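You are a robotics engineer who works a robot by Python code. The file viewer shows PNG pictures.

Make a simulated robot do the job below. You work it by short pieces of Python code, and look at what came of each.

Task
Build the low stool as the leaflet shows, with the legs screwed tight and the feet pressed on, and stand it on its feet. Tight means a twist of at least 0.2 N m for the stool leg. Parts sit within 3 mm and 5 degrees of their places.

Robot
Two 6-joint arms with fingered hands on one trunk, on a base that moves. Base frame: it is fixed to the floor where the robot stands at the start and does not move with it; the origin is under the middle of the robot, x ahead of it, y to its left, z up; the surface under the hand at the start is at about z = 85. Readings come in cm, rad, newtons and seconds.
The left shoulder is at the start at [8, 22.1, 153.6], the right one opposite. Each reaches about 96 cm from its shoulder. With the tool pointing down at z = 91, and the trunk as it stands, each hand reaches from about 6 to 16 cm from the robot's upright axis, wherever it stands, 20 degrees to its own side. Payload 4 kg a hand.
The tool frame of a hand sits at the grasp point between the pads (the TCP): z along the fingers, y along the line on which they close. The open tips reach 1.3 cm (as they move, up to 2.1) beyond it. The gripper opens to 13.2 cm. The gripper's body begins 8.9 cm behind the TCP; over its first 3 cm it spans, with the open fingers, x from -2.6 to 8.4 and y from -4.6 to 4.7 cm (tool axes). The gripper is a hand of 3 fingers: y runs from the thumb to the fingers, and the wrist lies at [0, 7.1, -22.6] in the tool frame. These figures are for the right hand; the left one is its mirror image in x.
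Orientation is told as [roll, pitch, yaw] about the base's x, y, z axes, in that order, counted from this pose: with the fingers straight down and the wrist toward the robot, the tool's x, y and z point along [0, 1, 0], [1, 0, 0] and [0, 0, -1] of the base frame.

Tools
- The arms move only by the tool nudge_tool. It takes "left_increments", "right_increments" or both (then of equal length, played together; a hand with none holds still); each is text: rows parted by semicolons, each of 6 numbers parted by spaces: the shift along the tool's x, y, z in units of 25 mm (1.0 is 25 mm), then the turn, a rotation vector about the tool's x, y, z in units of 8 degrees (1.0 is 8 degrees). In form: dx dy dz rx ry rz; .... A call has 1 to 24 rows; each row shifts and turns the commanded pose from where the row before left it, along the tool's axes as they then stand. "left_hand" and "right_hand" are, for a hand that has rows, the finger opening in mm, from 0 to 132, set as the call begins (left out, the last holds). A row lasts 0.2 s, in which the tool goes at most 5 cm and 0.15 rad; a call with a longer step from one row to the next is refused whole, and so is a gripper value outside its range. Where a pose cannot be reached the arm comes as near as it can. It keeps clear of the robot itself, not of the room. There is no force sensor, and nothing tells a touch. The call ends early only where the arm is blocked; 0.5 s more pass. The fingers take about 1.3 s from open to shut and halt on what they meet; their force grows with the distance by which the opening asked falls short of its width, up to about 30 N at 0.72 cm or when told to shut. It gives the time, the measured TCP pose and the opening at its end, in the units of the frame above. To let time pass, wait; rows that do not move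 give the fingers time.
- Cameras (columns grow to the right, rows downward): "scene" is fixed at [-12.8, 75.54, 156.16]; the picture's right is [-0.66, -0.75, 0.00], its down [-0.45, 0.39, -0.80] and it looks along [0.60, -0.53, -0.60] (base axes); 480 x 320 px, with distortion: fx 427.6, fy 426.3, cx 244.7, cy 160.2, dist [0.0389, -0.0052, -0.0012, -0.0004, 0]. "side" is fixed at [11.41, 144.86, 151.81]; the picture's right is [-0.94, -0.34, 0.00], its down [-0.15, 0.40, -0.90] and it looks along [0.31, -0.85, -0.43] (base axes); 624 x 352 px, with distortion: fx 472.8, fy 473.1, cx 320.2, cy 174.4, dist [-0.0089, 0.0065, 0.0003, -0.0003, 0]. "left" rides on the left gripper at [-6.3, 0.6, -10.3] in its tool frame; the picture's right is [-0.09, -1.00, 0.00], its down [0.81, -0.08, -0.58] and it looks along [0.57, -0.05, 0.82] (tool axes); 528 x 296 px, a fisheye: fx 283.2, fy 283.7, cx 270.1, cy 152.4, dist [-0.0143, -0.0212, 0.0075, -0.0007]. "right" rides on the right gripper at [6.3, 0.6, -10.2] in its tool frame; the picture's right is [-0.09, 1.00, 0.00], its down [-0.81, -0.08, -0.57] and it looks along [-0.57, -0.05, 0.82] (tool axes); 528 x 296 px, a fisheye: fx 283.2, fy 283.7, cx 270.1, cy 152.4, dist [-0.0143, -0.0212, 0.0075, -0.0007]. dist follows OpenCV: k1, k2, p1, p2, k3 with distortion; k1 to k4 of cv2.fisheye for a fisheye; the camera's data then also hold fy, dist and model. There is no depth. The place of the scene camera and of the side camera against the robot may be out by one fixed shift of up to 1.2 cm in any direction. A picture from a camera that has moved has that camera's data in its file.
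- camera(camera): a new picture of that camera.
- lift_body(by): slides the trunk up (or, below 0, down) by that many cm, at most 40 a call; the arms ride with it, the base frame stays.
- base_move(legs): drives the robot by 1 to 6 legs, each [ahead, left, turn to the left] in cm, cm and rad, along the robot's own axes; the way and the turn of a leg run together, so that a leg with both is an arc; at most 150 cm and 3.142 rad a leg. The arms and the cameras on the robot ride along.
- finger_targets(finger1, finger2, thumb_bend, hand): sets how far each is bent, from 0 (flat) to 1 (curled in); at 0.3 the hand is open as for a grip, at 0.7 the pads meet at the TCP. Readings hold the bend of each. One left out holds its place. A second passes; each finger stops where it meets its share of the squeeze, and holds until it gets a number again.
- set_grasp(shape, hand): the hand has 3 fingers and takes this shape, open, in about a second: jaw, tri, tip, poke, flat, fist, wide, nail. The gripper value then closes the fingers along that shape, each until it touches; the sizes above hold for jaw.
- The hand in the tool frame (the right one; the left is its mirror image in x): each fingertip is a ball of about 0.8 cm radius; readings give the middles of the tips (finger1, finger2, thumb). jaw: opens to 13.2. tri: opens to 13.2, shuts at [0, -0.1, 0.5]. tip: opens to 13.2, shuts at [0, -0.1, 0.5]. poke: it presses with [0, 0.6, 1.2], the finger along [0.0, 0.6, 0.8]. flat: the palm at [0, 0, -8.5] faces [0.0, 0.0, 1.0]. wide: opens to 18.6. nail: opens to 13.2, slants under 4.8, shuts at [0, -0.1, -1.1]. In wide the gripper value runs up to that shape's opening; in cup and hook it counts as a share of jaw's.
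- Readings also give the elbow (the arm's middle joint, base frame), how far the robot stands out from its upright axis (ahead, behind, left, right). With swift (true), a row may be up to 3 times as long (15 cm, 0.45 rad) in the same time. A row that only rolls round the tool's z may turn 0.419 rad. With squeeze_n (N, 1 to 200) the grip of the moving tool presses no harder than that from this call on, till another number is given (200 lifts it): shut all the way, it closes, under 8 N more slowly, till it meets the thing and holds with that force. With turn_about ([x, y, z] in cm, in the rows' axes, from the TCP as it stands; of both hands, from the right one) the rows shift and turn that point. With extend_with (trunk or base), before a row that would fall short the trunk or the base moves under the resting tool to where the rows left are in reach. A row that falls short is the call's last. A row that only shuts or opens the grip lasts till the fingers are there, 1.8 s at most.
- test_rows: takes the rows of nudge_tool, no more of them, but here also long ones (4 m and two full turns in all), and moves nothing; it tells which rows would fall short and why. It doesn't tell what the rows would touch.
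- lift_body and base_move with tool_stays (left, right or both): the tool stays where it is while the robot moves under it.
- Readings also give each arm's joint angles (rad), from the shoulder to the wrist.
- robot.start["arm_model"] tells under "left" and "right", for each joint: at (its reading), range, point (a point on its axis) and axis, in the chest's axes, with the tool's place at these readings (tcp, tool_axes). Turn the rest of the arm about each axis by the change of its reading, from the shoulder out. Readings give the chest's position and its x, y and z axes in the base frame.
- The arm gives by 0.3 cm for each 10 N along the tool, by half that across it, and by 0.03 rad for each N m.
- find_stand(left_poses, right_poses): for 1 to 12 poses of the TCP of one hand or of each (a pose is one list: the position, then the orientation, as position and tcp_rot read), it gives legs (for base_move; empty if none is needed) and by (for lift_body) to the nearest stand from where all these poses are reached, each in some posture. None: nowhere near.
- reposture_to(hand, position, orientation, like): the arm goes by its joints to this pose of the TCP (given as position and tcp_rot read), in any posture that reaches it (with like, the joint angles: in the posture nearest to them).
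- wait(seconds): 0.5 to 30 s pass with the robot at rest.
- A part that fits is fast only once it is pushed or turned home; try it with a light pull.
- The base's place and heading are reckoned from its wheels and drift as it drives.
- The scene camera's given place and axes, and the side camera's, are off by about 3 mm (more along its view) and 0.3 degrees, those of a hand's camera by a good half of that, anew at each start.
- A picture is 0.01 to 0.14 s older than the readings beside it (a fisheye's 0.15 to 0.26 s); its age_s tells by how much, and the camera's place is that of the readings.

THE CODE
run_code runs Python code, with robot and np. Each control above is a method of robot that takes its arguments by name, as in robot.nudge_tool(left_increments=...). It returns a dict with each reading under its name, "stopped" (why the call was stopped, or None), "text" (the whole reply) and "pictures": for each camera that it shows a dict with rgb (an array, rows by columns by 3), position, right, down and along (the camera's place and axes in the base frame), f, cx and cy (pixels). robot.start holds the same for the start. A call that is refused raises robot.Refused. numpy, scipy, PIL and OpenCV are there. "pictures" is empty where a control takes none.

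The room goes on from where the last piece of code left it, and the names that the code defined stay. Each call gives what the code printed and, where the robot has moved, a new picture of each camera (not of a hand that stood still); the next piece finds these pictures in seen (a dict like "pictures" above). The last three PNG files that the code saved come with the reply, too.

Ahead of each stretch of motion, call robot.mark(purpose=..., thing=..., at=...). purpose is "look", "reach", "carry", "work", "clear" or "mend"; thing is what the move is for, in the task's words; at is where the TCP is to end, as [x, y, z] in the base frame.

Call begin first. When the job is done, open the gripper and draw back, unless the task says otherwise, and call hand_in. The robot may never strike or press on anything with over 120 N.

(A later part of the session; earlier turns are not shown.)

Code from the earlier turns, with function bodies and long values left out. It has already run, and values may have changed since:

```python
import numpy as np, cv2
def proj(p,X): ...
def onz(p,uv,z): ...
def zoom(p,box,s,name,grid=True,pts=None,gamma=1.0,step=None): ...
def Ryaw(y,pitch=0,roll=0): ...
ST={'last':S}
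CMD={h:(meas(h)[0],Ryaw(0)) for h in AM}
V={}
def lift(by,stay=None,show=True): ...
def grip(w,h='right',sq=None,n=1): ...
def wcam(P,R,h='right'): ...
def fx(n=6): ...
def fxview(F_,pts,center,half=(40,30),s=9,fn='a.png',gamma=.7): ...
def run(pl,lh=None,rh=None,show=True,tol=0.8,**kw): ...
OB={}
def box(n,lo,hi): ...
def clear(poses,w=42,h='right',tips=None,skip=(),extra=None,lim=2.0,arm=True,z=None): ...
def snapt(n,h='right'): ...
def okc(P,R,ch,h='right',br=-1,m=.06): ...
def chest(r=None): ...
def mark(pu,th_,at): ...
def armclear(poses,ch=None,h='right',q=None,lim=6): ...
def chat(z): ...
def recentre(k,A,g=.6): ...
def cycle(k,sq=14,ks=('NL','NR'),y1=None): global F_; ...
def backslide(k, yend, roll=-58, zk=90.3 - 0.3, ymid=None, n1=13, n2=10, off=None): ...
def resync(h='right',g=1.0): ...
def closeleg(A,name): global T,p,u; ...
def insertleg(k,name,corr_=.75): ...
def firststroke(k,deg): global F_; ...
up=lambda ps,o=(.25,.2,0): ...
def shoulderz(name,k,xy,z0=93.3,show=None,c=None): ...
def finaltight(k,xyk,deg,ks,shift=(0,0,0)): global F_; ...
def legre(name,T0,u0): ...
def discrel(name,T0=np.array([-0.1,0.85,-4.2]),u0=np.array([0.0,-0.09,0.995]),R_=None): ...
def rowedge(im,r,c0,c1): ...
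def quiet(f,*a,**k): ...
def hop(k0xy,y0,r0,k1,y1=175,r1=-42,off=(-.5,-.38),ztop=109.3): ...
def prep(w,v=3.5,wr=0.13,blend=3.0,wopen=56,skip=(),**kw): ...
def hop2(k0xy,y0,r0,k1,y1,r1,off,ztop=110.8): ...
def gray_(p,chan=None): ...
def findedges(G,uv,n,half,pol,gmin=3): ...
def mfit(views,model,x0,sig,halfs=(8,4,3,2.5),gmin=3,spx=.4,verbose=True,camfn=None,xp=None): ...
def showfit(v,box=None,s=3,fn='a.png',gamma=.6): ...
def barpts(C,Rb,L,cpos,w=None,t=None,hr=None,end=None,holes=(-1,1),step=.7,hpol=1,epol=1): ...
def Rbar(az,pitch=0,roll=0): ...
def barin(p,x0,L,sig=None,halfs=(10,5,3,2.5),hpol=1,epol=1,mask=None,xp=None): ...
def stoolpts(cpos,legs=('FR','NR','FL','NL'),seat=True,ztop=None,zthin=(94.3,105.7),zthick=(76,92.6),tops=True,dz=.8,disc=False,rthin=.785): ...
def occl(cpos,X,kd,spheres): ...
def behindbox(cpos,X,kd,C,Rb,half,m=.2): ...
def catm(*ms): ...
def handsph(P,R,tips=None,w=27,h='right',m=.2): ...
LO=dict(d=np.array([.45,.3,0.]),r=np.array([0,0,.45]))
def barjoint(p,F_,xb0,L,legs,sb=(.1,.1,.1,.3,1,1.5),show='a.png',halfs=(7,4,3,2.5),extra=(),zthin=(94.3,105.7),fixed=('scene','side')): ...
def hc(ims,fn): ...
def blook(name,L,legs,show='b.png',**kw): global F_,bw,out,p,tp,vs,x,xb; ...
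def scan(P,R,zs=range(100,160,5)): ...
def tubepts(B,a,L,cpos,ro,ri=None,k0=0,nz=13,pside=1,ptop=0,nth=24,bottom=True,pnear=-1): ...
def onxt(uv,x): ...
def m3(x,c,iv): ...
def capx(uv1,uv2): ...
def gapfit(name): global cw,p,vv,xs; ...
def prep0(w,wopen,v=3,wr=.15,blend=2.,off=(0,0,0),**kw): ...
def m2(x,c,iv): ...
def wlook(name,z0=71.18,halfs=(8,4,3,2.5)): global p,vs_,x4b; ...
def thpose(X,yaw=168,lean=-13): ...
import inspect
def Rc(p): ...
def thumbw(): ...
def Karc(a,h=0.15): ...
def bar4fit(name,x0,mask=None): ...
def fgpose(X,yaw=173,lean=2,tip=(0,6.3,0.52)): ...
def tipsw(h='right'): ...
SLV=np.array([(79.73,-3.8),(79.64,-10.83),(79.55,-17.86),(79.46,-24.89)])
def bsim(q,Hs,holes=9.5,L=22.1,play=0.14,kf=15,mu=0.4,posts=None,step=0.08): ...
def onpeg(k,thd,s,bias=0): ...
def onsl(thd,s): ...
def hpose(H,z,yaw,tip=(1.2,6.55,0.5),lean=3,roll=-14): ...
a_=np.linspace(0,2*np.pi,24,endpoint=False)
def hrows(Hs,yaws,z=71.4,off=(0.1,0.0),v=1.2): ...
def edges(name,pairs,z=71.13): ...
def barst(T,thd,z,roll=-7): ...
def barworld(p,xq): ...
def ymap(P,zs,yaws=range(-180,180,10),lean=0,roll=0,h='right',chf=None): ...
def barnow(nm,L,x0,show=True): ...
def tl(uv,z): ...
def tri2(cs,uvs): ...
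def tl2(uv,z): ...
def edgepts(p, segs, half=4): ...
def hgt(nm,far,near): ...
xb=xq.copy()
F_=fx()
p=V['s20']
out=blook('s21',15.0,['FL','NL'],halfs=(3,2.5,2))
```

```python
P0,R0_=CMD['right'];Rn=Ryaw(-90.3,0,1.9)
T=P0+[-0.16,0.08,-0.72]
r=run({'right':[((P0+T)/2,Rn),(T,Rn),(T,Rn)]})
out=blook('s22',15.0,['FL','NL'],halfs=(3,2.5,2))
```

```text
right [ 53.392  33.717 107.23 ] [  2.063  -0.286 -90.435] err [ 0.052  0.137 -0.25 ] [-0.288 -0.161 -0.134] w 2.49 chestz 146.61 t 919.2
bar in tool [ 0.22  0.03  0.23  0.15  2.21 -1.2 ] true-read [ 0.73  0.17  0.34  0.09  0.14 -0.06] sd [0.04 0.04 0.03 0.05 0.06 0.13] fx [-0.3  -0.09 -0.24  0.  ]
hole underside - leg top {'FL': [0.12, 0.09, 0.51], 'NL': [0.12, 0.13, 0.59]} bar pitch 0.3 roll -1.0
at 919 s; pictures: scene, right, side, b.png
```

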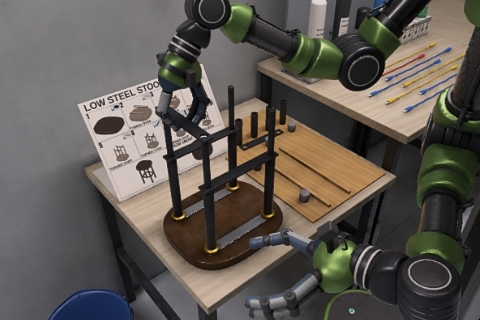

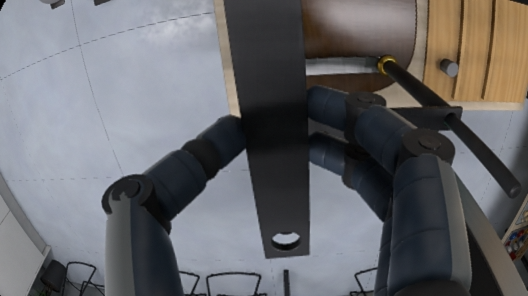

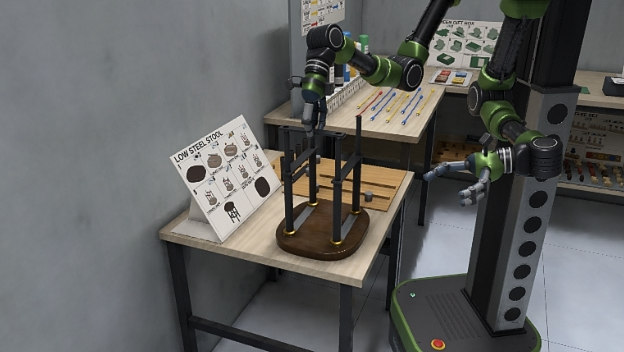

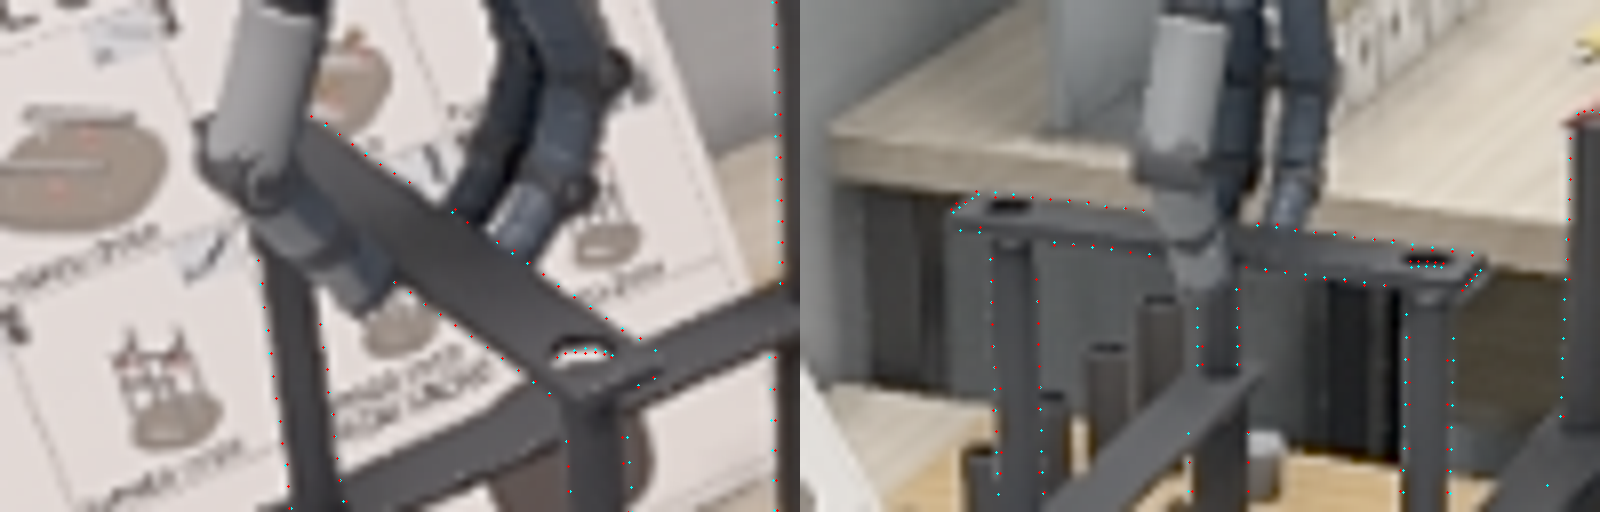

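```python
P0,R0_=CMD['right'];c=np.array([-0.11,-0.07,0])
r=run({'right':[(P0+c+[0,0,-d],R0_) for d in (0.1,0.5,0.9,1.3,1.3)]})
LO['d']=np.array([0.65,0.25,0.22])
out=blook('s23',15.0,['FL','NL'],halfs=(3,2.5,2))
```

```text
right [ 53.253  33.527 106.08 ] [  1.833  -0.344 -90.549] err [ 0.023  0.017 -0.1  ] [-0.343  0.069 -0.249] w 2.49 chestz 146.61 t 920.3
bar in tool [-0.09  0.03  0.21  0.11  1.85  0.98] true-read [ 0.69  0.34  0.25  0.15 -0.03  0.27] sd [0.04 0.03 0.03 0.04 0.06 0.1 ] fx [-0.3  -0.07 -0.24 -0.03]
hole underside - leg top {'FL': [-0.38, 0.09, -0.67], 'NL': [-0.38, 0.08, -0.68]} bar pitch -0.0 roll 1.2
at 920 s; pictures: scene, right, side, b.png
```

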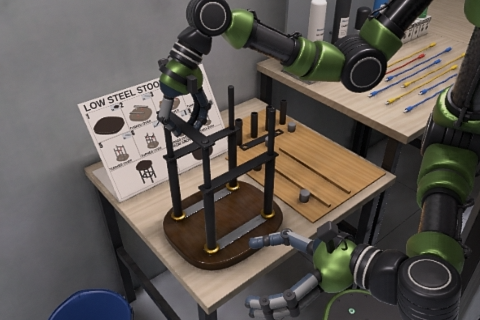

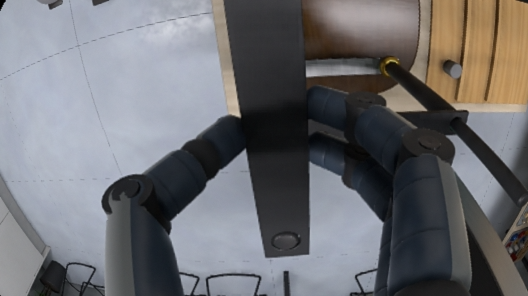

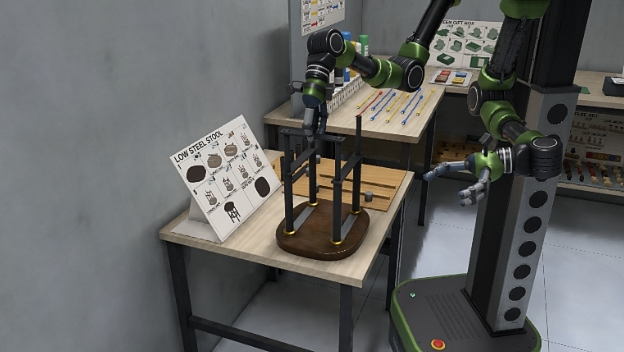

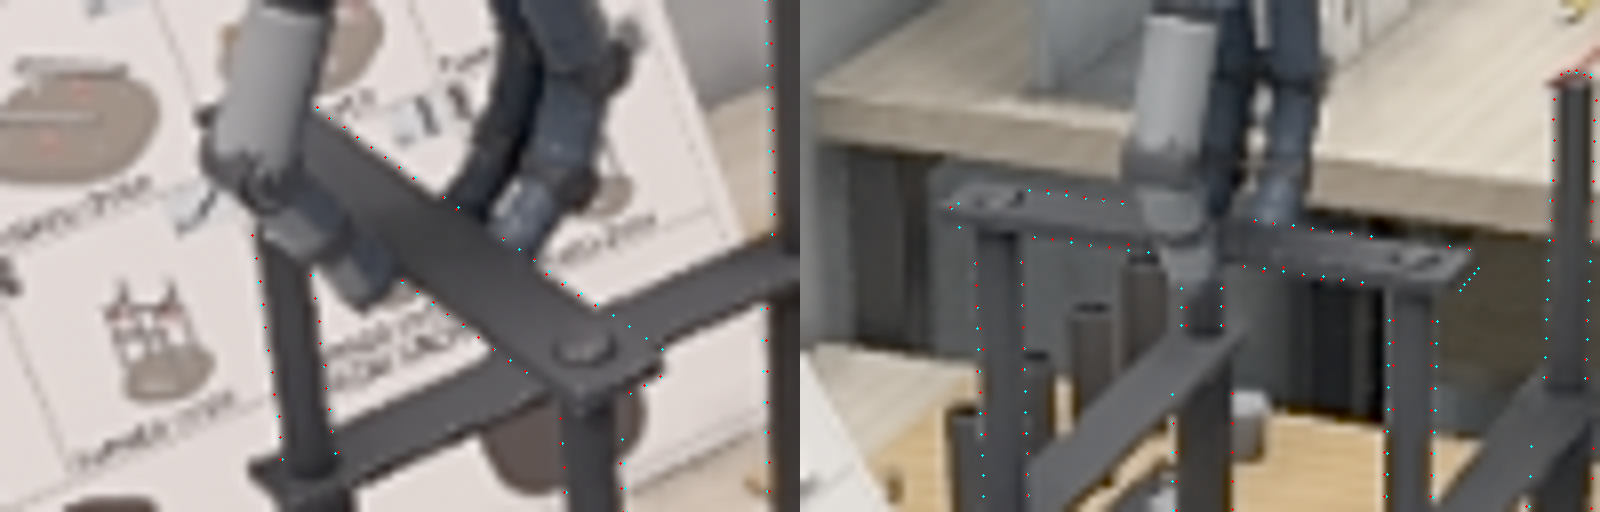

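```python
P0,R0_=CMD['right'];Rn=Ryaw(-90.3,0,3.5)
pl=prep0([(P0+[0.03,0,-2.5],Ryaw(-90.3,0,2.5)),(np.r_[P0[:2]+[0.03,0],96.9],Rn)],28,v=1.2,wr=0.05)
r=run({'right':pl})
zoom(robot.camera(camera='side')['pictures']['side'],(265,100,365,185),9,'c.png',grid=False,gamma=0.6)
```

```text
rows 8
clear: [('TFL', (0.78, 23, (6.9, 0.6, -11.2)))]
right n 8 min margin 0.34 maxstep 0.03 bad [] qend [-0.55   0.457  0.     1.361  0.295 -1.18   2.597]
 arm: [('TNL', (4.7, 7))]
right [53.353 33.437 96.82 ] [  3.209  -0.401 -90.607] err [ 0.093 -0.073 -0.08 ] [-0.399  0.295 -0.308] w 2.49 chestz 146.61 t 922.3
at 922 s; pictures: scene, right, side, c.png
```

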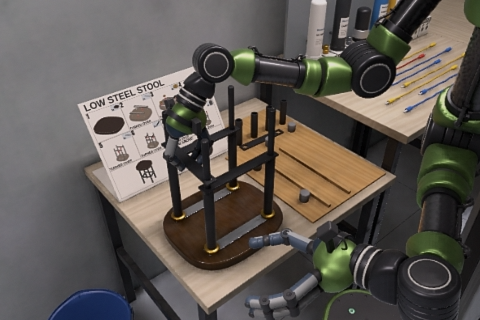

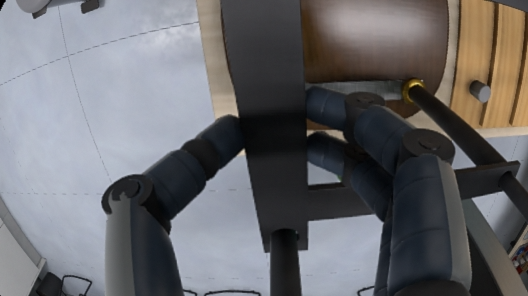

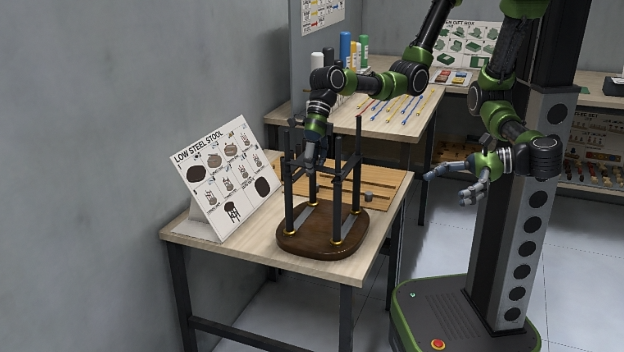

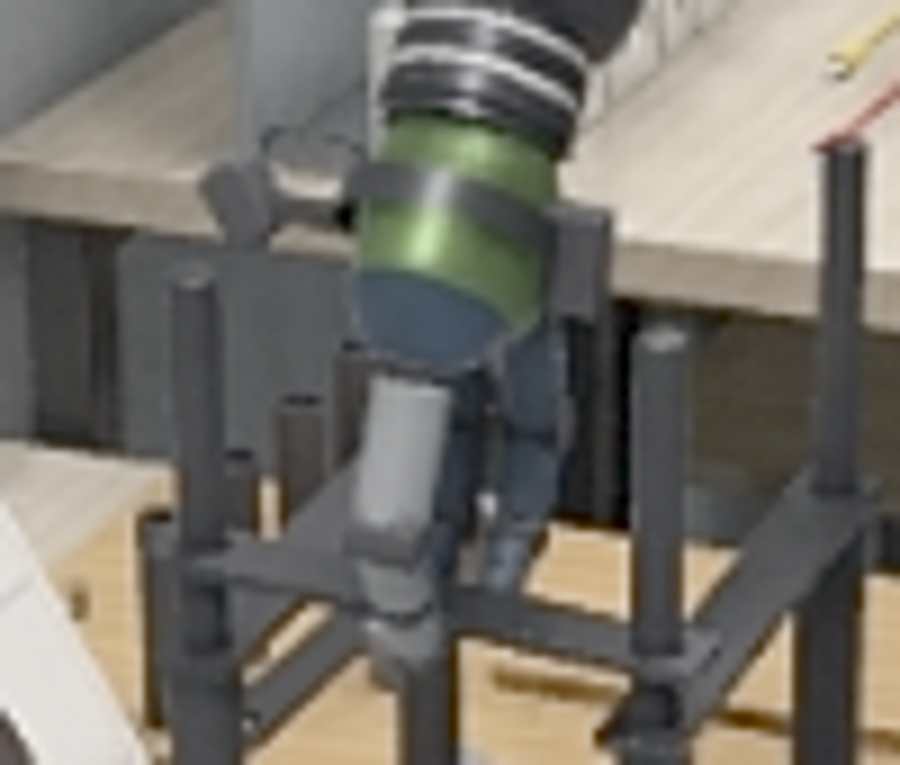

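```python
P0,R0_=CMD['right'];Rn=Ryaw(-90.3,0,5)
r=run({'right':[(P0+[0,0,-0.55],Ryaw(-90.3,0,4.3)),(P0+[0,0,-1.1],Rn)]},show=False)
mark('clear','first short bar',[53.4,33.5,108])
grip(48,'right')
zoom(robot.camera(camera='side')['pictures']['side'],(265,110,375,200),9,'c.png',grid=False,gamma=0.6)
zoom(robot.camera(camera='scene')['pictures']['scene'],(150,110,290,210),7,'b.png',grid=False,gamma=0.6)
```

```text
right [53.234 33.307 95.62 ] [  4.985   0.    -90.607] err [-0.026 -0.203 -0.18 ] [ 0.     0.015 -0.307] w 4.8 chestz 146.61 t 924.5
tips [[1.23, 3.11, 0.51], [-1.18, 3.12, 0.43], [0.03, -3.32, 0.31]] bend [0.56, 0.56, 0.56]
at 925 s; pictures: scene, right, side, c.png, b.png
```

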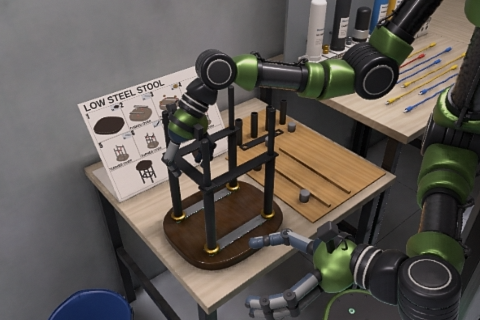

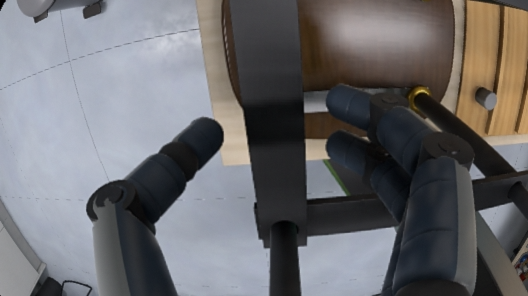

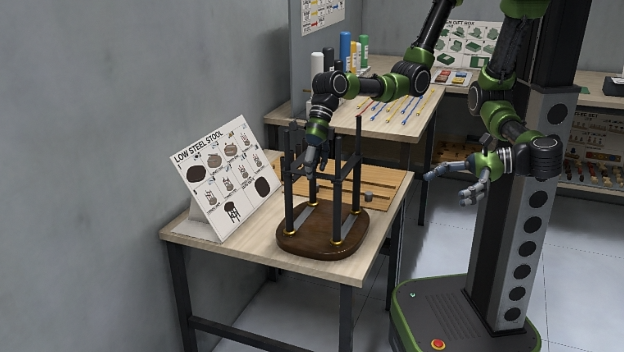

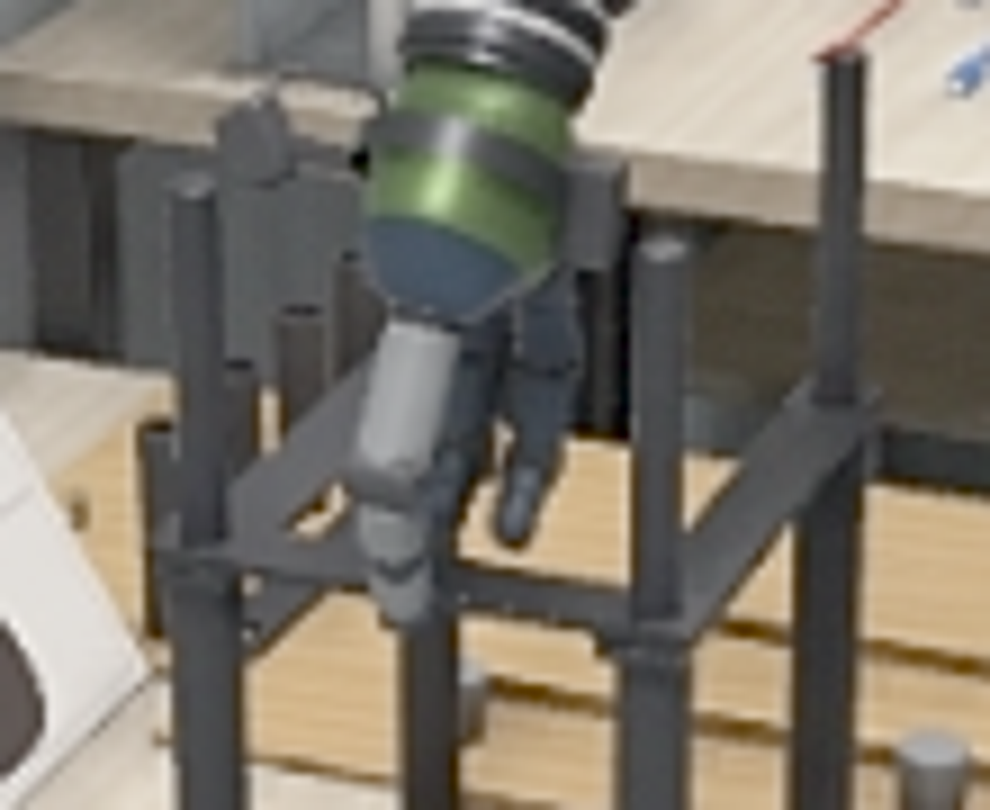

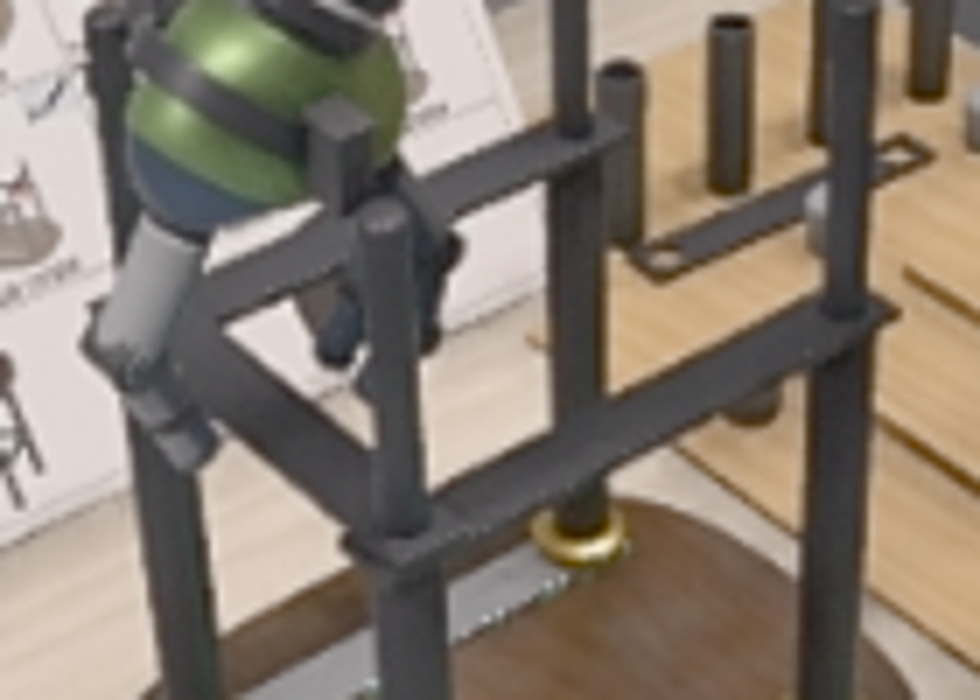

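```python
box('BL',(45.1,32.0,93.9),(63.3,35.2,94.45))
cw=wcam(*V['f1']['tcp'],'right');print('tray1 corner',onz(cw,np.array((610,520))/2,70.65).round(2),onz(cw,np.array((760,470))/2,70.65).round(2))
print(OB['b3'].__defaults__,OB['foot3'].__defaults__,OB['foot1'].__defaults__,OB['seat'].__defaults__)
for P in [(75,7.3,71.4),(75,7.3,75),(71,2,78),(66,-1,84),(60,0,95)]:
    ymap(P,(135,139,143,146.6,150),yaws=range(-120,60,10))
def tpose(X,yaw,lean=-15,tip=(0,-5.9,0.4)):
    R=Ryaw(yaw,lean);return np.array(X,float)-R@np.array(tip),R
for z in (135,139,143,146.6):
    print(z,[okc(*tpose((x,y,71.55),yw),chat(z)) is not None for x,y,yw in [(76.4,-4,-110),(76,3,-110),(75.3,10,-105),(75,14.8,-100)]])
```

```text
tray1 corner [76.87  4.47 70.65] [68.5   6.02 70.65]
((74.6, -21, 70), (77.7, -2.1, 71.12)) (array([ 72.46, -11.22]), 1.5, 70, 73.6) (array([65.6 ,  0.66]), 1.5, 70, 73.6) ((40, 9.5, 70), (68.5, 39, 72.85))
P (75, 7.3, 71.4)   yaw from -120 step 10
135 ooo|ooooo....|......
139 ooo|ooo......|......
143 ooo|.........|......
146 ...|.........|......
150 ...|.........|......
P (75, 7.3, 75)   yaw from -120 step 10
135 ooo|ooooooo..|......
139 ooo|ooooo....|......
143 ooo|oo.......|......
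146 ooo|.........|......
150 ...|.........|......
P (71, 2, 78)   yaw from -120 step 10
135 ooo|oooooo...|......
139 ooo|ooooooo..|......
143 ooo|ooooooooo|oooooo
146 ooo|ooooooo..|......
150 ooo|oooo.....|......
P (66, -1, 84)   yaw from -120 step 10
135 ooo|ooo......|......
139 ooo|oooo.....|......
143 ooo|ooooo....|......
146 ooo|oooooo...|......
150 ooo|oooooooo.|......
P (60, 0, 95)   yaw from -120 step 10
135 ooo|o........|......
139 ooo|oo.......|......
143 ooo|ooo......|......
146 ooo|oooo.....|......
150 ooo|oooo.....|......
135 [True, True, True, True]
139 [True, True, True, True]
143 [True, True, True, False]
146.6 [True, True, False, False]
at 925 s; pictures: none, as the robot has not moved
```

```python
for P in [(74.5,7.0,71.4),(73,6.8,71.4),(74.5,7.0,74),(72,4,77),(69,1,80)]:
    ymap(P,(122,126,129,131,133,135,137),yaws=range(-60,25,5))
```

```text
P (74.5, 7.0, 71.4)   yaw from -60 step 5
122 oooo........|.....
126 ooooooo.....|.....
129 oooooooooooo|oo...
131 oooooooooo..|.....
133 ooooooo.....|.....
135 ooooo.......|.....
137 oo..........|.....
P (73, 6.8, 71.4)   yaw from -60 step 5
122 oooo........|.....
126 oooooo......|.....
129 ooooooooo...|.....
131 oooooooooooo|ooo..
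133 ooooooooooo.|.....
135 ooooooo.....|.....
137 ooooo.......|.....
P (74.5, 7.0, 74)   yaw from -60 step 5
122 ooo.........|.....
126 ooooo.......|.....
129 ooooooo.....|.....
131 oooooooooooo|oooo.
133 ooooooooooo.|.....
135 oooooooo....|.....
137 ooooo.......|.....
P (72, 4, 77)   yaw from -60 step 5
122 ............|.....
126 oo..........|.....
129 ooo.........|.....
131 oooo........|.....
133 ooooo.......|.....
135 ooooooo.....|.....
137 ooooooooo...|.....
P (69, 1, 80)   yaw from -60 step 5
122 ............|.....
126 ............|.....
129 ............|.....
131 o...........|.....
133 oo..........|.....
135 ooo.........|.....
137 oooo........|.....
at 925 s; pictures: none, as the robot has not moved
```

```python
posts=[(np.array([72.4,-11.2]),1.5),(np.array([65.6,0.66]),1.5),(np.array([68.2,-2.9]),0.6)]+[(c,1.24) for c in SLV]
Hs3=[(76.3,-4.0),(76.0,-2),(75.2,0.5),(74.0,3.0),(73.2,5.5),(73.1,8),(73.6,10.3),(74.4,12.4),(75.2,14.3)]
qf=bsim(np.array([76.15,-11.5,np.radians(1.3)]),Hs3,holes=7.5,L=18.1,play=0.1,posts=posts)
yw3=[-110,-110,-108,-106,-104,-102,-101,-100,-100]
pp=[tpose((H[0],H[1],71.55),y,-19) for H,y in zip(Hs3,yw3)]
print([okc(P,R,chat(131)) is not None for P,R in pp])
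clear(pp,100,skip=('b3','tray','tray1','table'),lim=3);armclear(pp,chat(131))
Ph,Rh=tpose((76.3,-4.0,73.2+15.6),-110,-19)
P0,R0_=CMD['right']
w=[(P0+[0,0,6],Ryaw(-90.3,0,3)),(P0+[0,-1.0,13],Ryaw(-90.3)),(np.array([60,17,109.5]),Ryaw(-95,-4)),(np.array([69,3,106]),Ryaw(-103,-12)),(Ph+[-0.7,1.5,5],Ryaw(-109,-18)),(Ph,Rh)]
pl=prep0(w,100,v=4.0,wr=0.14)
```

```text
H [76.3 -4. ] com [ 76.15 -11.5 ] th 1.3 F 0.0 touch []
H [76. -2.] com [76.04 -9.66] th -0.2 F 0.9 touch []
H [75.2  0.5] com [75.68 -7.15] th -3.5 F 0.9 touch []
H [74.  3.] com [75.06 -4.59] th -7.8 F 0.9 touch []
H [73.2  5.5] com [74.5  -2.05] th -9.7 F 0.9 touch []
H [73.1  8. ] com [74.21  0.42] th -8.4 F 0.9 touch []
H [73.6 10.3] com [74.25  2.67] th -5.0 F 0.9 touch []
H [74.4 12.4] com [74.49  4.74] th -0.9 F 0.9 touch []
H [75.2 14.3] com [74.82  6.65] th 2.7 F 0.9 touch []
[True, True, True, True, True, True, True, True, True]
clear: [('sl1', (0.71, 0, (0.0, -5.2, -5.7))), ('foot3', (0.83, 2, (1.2, 5.8, 0.5))), ('rodB', (2.57, 5, (-1.2, 5.8, 0.5))), ('sl2', (2.58, 0, (5.6, 0.6, -11.1))), ('foot1', (2.87, 6, (-1.2, 5.8, 0.5))), ('leaflet', (2.97, 1, (0.0, -5.8, 0.4)))]
 arm: [('BF', (5.2, 8)), ('TFR', (5.6, 8))]
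rows 19
clear: [('TFL', (0.63, 0, (6.9, 0.6, -11.2)))]
right n 19 min margin 0.19 maxstep 0.11 bad [] qend [ 0.268  0.344  0.     1.395  0.302 -1.531  2.187]
 arm: [('TNL', (5.0, 0))]
at 925 s; pictures: none, as the robot has not moved
```

```python
Hs3=[(76.3,-4.0),(76.0,-2),(75.1,0.5),(73.8,3.0),(72.7,5.5),(72.2,8),(72.3,10.5),(72.9,12.6),(74.2,13.8),(75.9,14.1)]
qf=bsim(np.array([76.15,-11.5,np.radians(1.3)]),Hs3,holes=7.5,L=18.1,play=0.1,posts=posts)
mark('reach','second short bar (thumb into its hole)',list(tpose((76.3,-4.0,71.55),-110,-19)[0]))
r=run({'right':pl},rh=100,show=False)
lift(-15.6)
snapt('t1');zoom(V['t1'],(0,0,528,296),2,'a.png',grid=False,gamma=0.7)
print(ST['last']['right_fingertips'],tipsw().round(2))
```

```text
H [76.3 -4. ] com [ 76.15 -11.5 ] th 1.3 F 0.0 touch []
H [76. -2.] com [76.04 -9.66] th -0.2 F 0.9 touch []
H [75.1  0.5] com [75.63 -7.14] th -3.9 F 0.9 touch []
H [73.8  3. ] com [74.95 -4.57] th -8.5 F 0.9 touch []
H [72.7  5.5] com [74.24 -2.  ] th -11.5 F 0.9 touch []
H [72.2  8. ] com [73.73  0.49] th -11.5 F 0.9 touch []
H [72.3 10.5] com [73.5   2.93] th -9.1 F 0.9 touch []
H [72.9 12.6] com [73.57  4.97] th -5.2 F 0.9 touch []
H [74.2 13.8] com [74.05  6.15] th 0.8 F 0.9 touch []
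H [75.9 14.1] com [74.75  6.57] th 8.0 F 0.8 touch []
left [16.9   46.052 87.74 ] [-76.031  -0.286 137.545] err [ 0.17 -0.1  -0.13] [ 0.116  0.127 -0.057] w 9.94 chestz 131.14 t 931.5
right [74.175 -9.368 75.54 ] [   0.115  -19.079 -110.374] err [-0.261 -0.249  0.041] [-0.112 -0.074 -0.336] w 10.07 chestz 131.14 t 931.5
[[1.21, 5.81, 0.52], [-1.2, 5.75, 0.48], [0.04, -5.9, 0.37]] [[ 73.34 -15.1   76.95]
 [ 71.1  -14.19  76.96]
 [ 76.11  -4.27  73.26]]
at 932 s; pictures: scene, right, left, side, a.png
```

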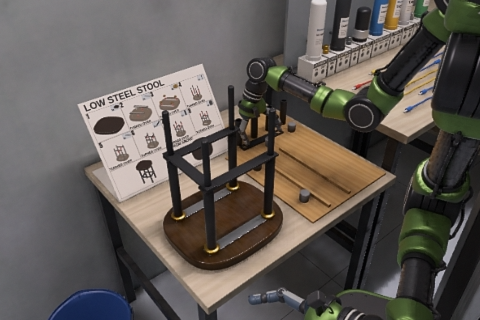

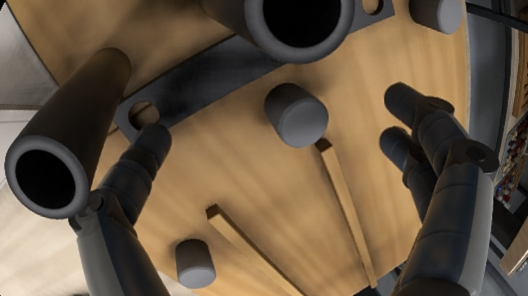

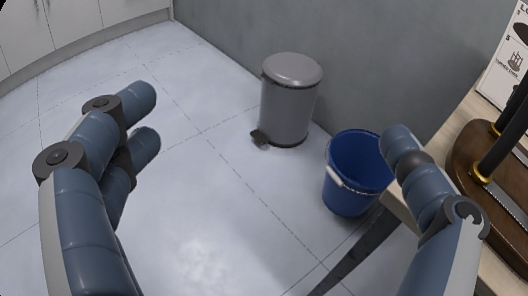

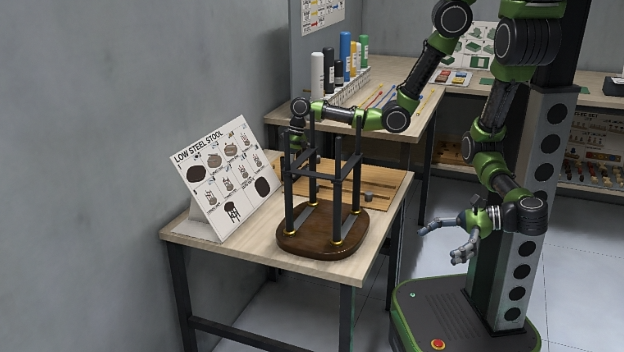

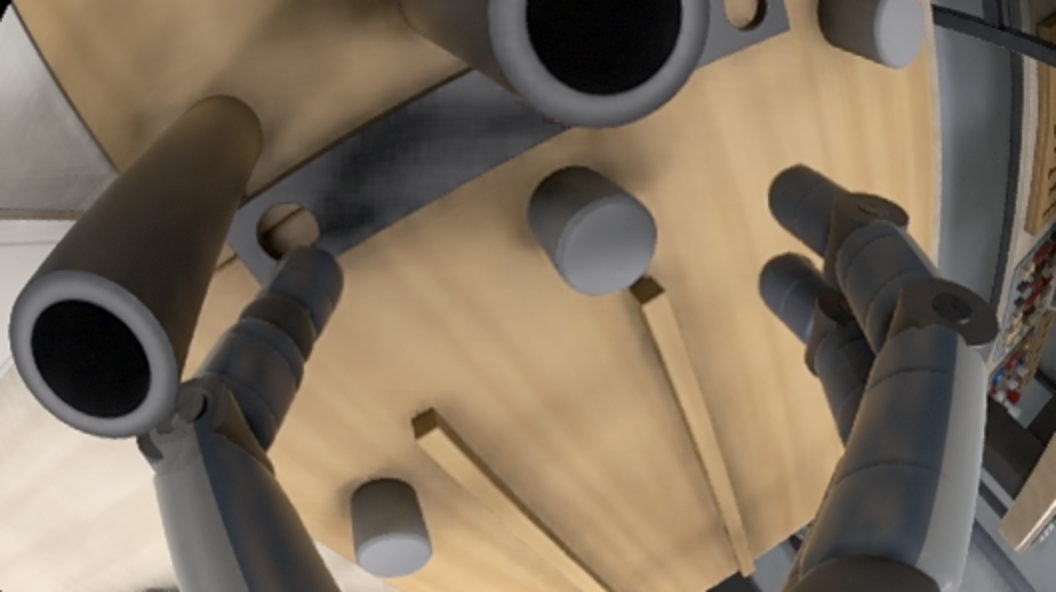

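```python
p=V['t1'];P,R=p['tcp'];cw=wcam(P,R,'right')
for nm,uv,z in [('hole',(288,231),71.13),('hole2',(746,8),71.13),('foot3 top',(607,244),73.6),('foot1 top',(393,555),73.6),('foot4 top',(897,28),73.6),('sl1 top',(92,355),80.3),('tray edge',(290,505),70.65),('tray edge',(395,585),70.65),('batten end',(428,432),72.05),('left edge',(450,190),71.13)]:
    print(nm,onz(cw,np.array(uv)/2,z).round(2))
Hc=onz(cw,np.array((288,231))/2,71.13)
zoom(p,(100,80,200,170),9,'a.png',grid=False,gamma=0.55,pts=proj(cw,np.vstack([Hc+0.87*np.c_[np.cos(a_),np.sin(a_),0*a_],tipsw()[2:]])))
```

```text
hole [76.66 -4.16 71.13]
hole2 [ 75.58 -19.04  71.13]
foot3 top [ 72.47 -11.21  73.6 ]
foot1 top [65.66  0.51 73.6 ]
foot4 top [ 73.85 -23.41  73.6 ]
sl1 top [79.87 -4.25 80.3 ]
tray edge [67.72  3.71 70.65]
tray edge [59.53  4.47 70.65]
batten end [68.67 -3.51 72.05]
left edge [75.01 -8.44 71.13]
at 932 s; pictures: a.png
```

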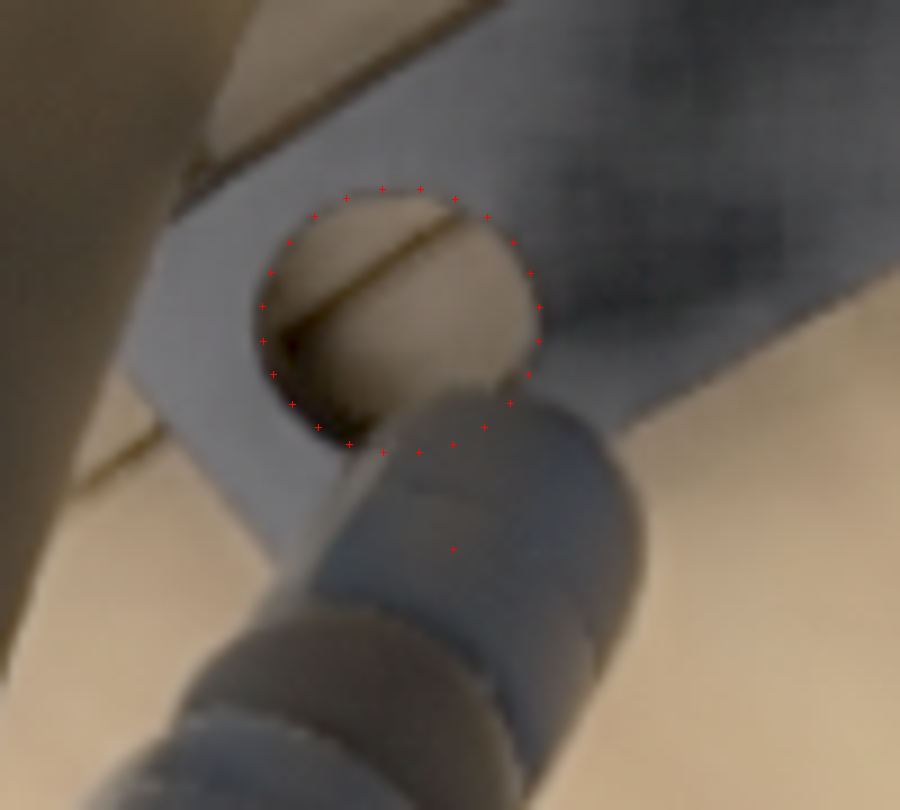

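```python
Hs3=[(76.66,-4.16),(76.6,-2),(76.0,0.5),(74.8,3.0),(73.5,5.3),(72.8,7.6),(72.7,10.0)]
posts[0]=(np.array([72.47,-11.21]),1.7)
qf=bsim(np.array([76.12,-11.6,np.radians(4.1)]),Hs3+[(73.1,12.1),(74.3,13.3),(76,13.6)],holes=7.5,L=18.1,play=0.1,posts=posts)
yw3=[-101,-101,-102,-103,-103,-102,-101]
of=np.array([0.12,0.12])
w0=[tpose(np.r_[np.array(Hs3[0])+of+[0.05,0],z],-101,-19) for z in (72.6,71.8,71.5)]
w1=[tpose(np.r_[np.array(H)+[0.05,0.15],71.5],y,-19) for H,y in zip(Hs3[1:],yw3[1:])]
cl=clear(w0+w1,100,skip=('b3','tray','tray1','table'),lim=2)
r=run({'right':[tpose((76.6,-4.05,73.0),-106,-19)]+w0})
print(tipsw().round(2))
snapt('t2');zoom(V['t2'],(0,0,528,296),2,'a.png',grid=False,gamma=0.7)
```

```text
H [76.66 -4.16] com [ 76.12 -11.6 ] th 4.1 F 0.0 touch []
H [76.6 -2. ] com [76.17 -9.65] th 3.2 F 0.9 touch []
H [76.   0.5] com [75.99 -7.16] th 0.2 F 0.9 touch []
H [74.8  3. ] com [75.46 -4.63] th -4.8 F 0.9 touch []
H [73.5  5.3] com [74.77 -2.25] th -9.4 F 0.9 touch []
H [72.8  7.6] com [74.23  0.07] th -10.7 F 0.9 touch []
H [72.7 10. ] com [73.94  2.44] th -9.3 F 0.9 touch []
H [73.1 12.1] com [73.92  4.48] th -6.3 F 0.9 touch []
H [74.3 13.3] com [74.34  5.65] th -0.7 F 0.9 touch []
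H [76.  13.6] com [75.04  6.05] th 6.6 F 0.8 touch []
clear: [('sl1', (0.37, 2, (0.0, -3.8, -8.3))), ('foot3', (0.78, 3, (-1.2, 5.8, 0.5))), ('sl2', (1.14, 3, (1.2, 5.2, -5.4)))]
right [75.776 -9.494 74.1  ] [   0.057  -18.507 -101.149] err [-0.015 -0.106  0.301] [ 0.474 -0.148 -0.131] w 9.96 chestz 131.12 t 932.9
[[ 75.87 -15.3   75.45]
 [ 73.51 -14.76  75.47]
 [ 76.79  -4.18  71.86]]
at 933 s; pictures: scene, right, side, a.png
```

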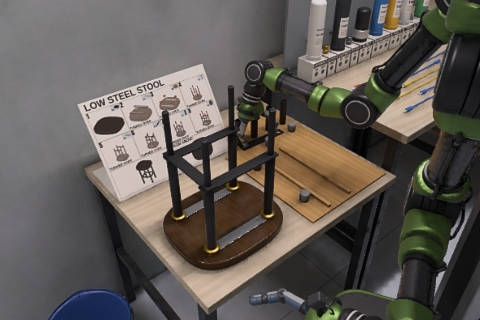

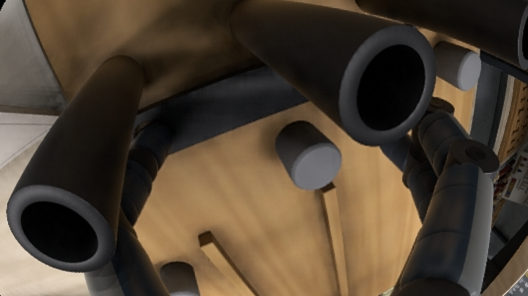

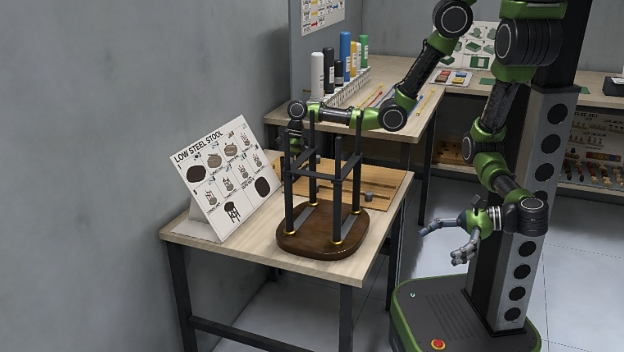

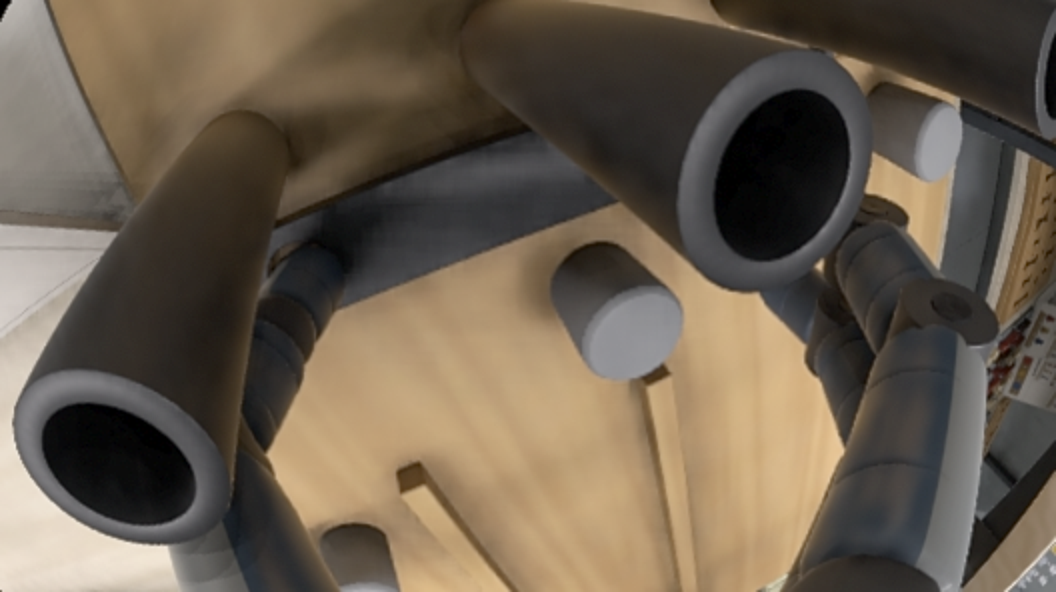

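```python
mark('work','second short bar (slide it to the tray edge)',list(tpose((76,13.6,71.1),-100,-19)[0]))
w1=[tpose(np.r_[np.array(H)+[0.05,0.15],71.62],y,-19) for H,y in zip(Hs3[1:],yw3[1:])]
pl=prep0(w1,100,v=1.3,wr=0.05,blend=1.0)
r=run({'right':pl})
print(tipsw().round(2))
snapt('t3');zoom(V['t3'],(0,0,528,296),2,'a.png',grid=False,gamma=0.7)
```

```text
rows 12
clear: [('b3', (-0.43, 0, (0.0, -5.8, 0.4))), ('tray', (0.06, 0, (0.0, -5.8, 0.4))), ('tray1', (0.06, 0, (0.0, -5.8, 0.4))), ('sl1', (0.52, 0, (0.0, -3.8, -8.3))), ('table', (0.54, 0, (0.0, -5.8, 0.4))), ('foot3', (0.89, 4, (-1.2, 5.8, 0.5))), ('sl2', (1.1, 2, (1.2, 4.9, -6.0)))]
right n 12 min margin 0.50 maxstep 0.05 bad [] qend [-0.004  0.425  0.     1.222  0.279 -1.411  2.27 ]
 arm: []
right [71.729  4.415 74.07 ] [   0.229  -19.251 -101.321] err [ 0.019 -0.386  0.151] [-0.289 -0.164 -0.246] w 10.06 chestz 131.12 t 935.8
[[71.81 -1.37 75.5 ]
 [69.46 -0.83 75.51]
 [72.87  9.81 71.64]]
at 936 s; pictures: scene, right, side, a.png
```

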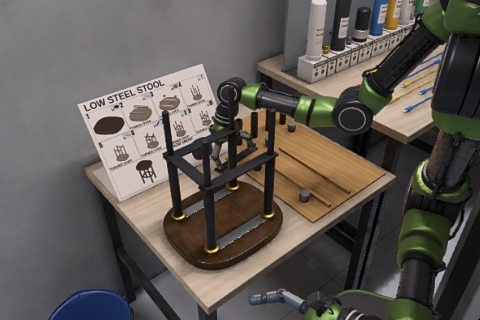

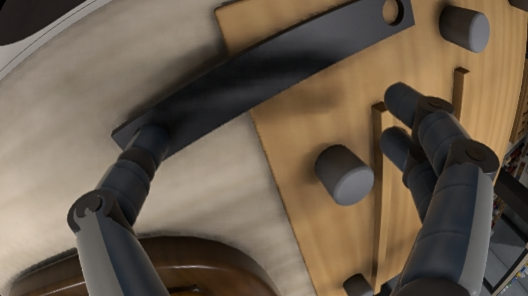

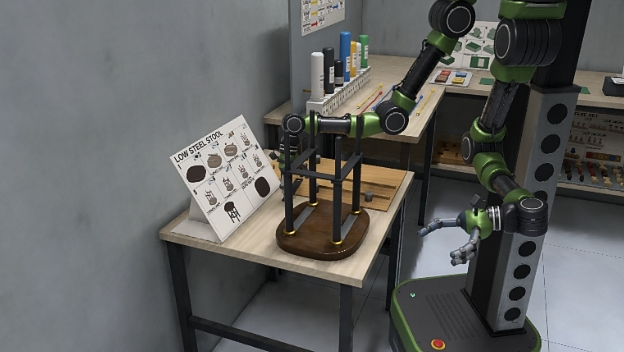

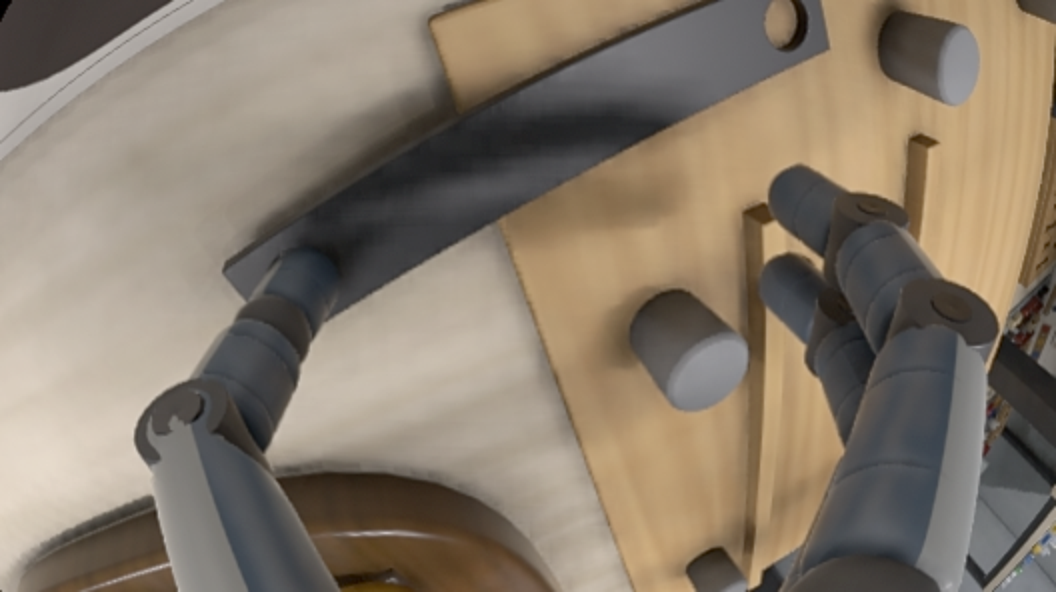

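```python
p=V['t3'];P,R=p['tcp'];cw=wcam(P,R,'right')
for nm,uv,z in [('tail hole',(785,23),71.13),('head corner',(223,268),71.13),('tray corner',(431,21),70.65),('tray edge',(503,225),70.65),('tray edge',(565,410),70.65),('foot1 top',(708,370),73.6),('foot3 top',(960,66),73.6),('left edge',(400,279),71.13),('left edge',(700,112),71.13),('seat',(440,485),72.85),('leaflet',(100,60),70.3)]:
    print(nm,onz(cw,np.array(uv)/2,z).round(2))
```

```text
tail hole [74.31 -5.22 71.13]
head corner [73.84 11.53 71.13]
tray corner [77.03  4.45 70.65]
tray edge [71.27  4.54 70.65]
tray edge [63.63  4.79 70.65]
foot1 top [65.63  0.59 73.6 ]
foot3 top [ 72.32 -11.52  73.6 ]
left edge [71.34  7.61 71.13]
left edge [72.45 -1.66 71.13]
seat [65.33  9.41 72.85]
leaflet [80.08 12.13 70.3 ]
at 936 s; pictures: none, as the robot has not moved
```

```python
Hs4=[(72.75,10.8,71.4),(72.85,11.8,71.2),(73.1,12.9,71.1),(73.6,13.9,71.1),(74.5,14.6,71.1),(75.5,14.8,71.1),(76.2,14.8,71.1)]
w1=[tpose(H,-100.5,-19) for H in Hs4]
clear(w1,100,skip=('b3','tray','tray1','table'),lim=3);print([okc(P,R,chest()) is not None for P,R in w1])
r=run({'right':w1})
print(tipsw().round(2))
snapt('t4');zoom(V['t4'],(0,0,528,296),2,'a.png',grid=False,gamma=0.7)
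```

```text
clear: [('foot1', (2.03, 1, (-1.2, 5.8, 0.5))), ('leaflet', (2.55, 6, (6.9, 0.6, -11.2)))]
[True, True, True, True, True, True, True]
right [74.907  9.094 73.41 ] [   0.115  -19.423 -100.862] err [-0.3   -0.349  0.011] [-0.436 -0.028 -0.325] w 10.06 chestz 131.12 t 937.7
[[75.03  3.32 74.85]
 [72.68  3.84 74.87]
 [75.89 14.44 71.13]]
at 938 s; pictures: scene, right, side, a.png
```

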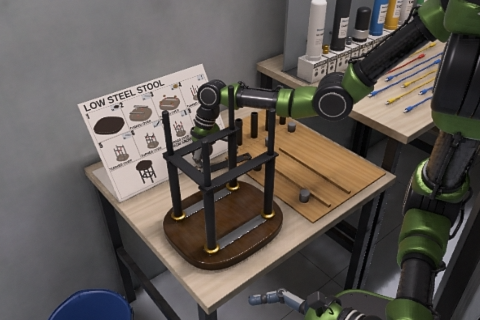

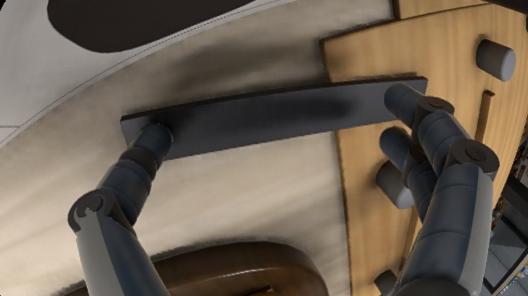

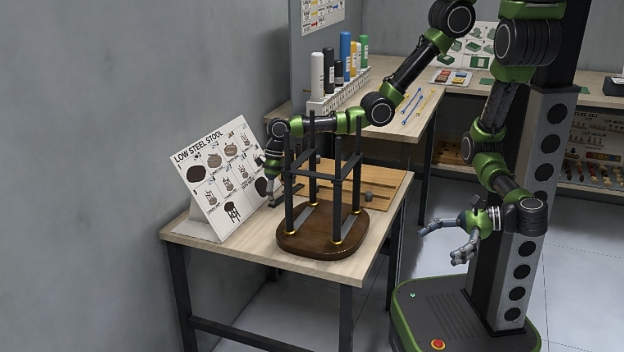

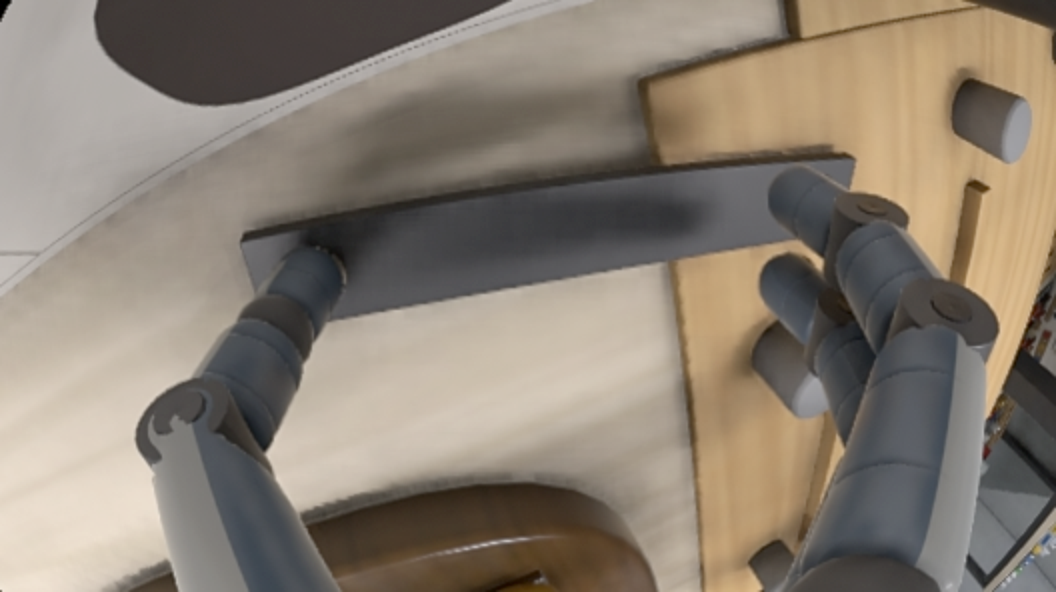

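```python
p=V['t4'];P,R=p['tcp'];cw=wcam(P,R,'right')
c1=onz(cw,np.array((242,241))/2,70.63);c2=onz(cw,np.array((856,159))/2,71.43)
print(c1.round(2),c2.round(2),np.linalg.norm(c1-c2),onz(cw,np.array((668,262))/2,71.13).round(2),onz(cw,np.array((675,275))/2,70.65).round(2))
d3=(c1-c2)/np.linalg.norm(c1-c2);th3=np.degrees(np.arctan2(d3[0],d3[1]));n3=np.array([d3[1],-d3[0],0])
C3=(c1+c2)/2-1.41*n3;print(C3.round(2),th3)
Rg=Ryaw(-th3,0,-2.6)
P0,R0_=CMD['right']
w=[(P0+[0,0,1.6],R0_),(np.r_[C3[:2]+[0.2,1.2],74.6],Ryaw(-75,-8)),(np.r_[C3[:2],73.8],Ryaw(-40,0,-1)),(np.r_[C3[:2],73.2],Rg)]
pl=prep0(w,70,v=2,wr=0.145,blend=1.0)
print(okc(np.r_[C3[:2],71.35],Rg,chest()))
```

```text
[77.41 15.33 70.63] [72.65 -2.51 71.43] 18.47952825517608 [71.83  5.17 71.13] [70.85  4.78 70.65]
[73.67  6.77 71.03] 14.938230082410978
rows 12
clear: [('seat', (0.67, 29, (0.0, -4.4, 0.4))), ('table', (1.13, 0, (0.0, -4.4, 0.4))), ('tray1', (1.35, 35, (-1.2, 4.4, 0.5))), ('leaflet', (1.47, 35, (1.2, 4.4, 0.5)))]
right n 12 min margin 0.10 maxstep 0.15 bad [] qend [ 0.064  0.768  0.     0.581  0.43  -1.908  0.755]
 arm: [('TFR', (5.7, 0))]
[ 0.064  0.837  0.     0.39   0.415 -1.797  0.702]
at 938 s; pictures: none, as the robot has not moved
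```

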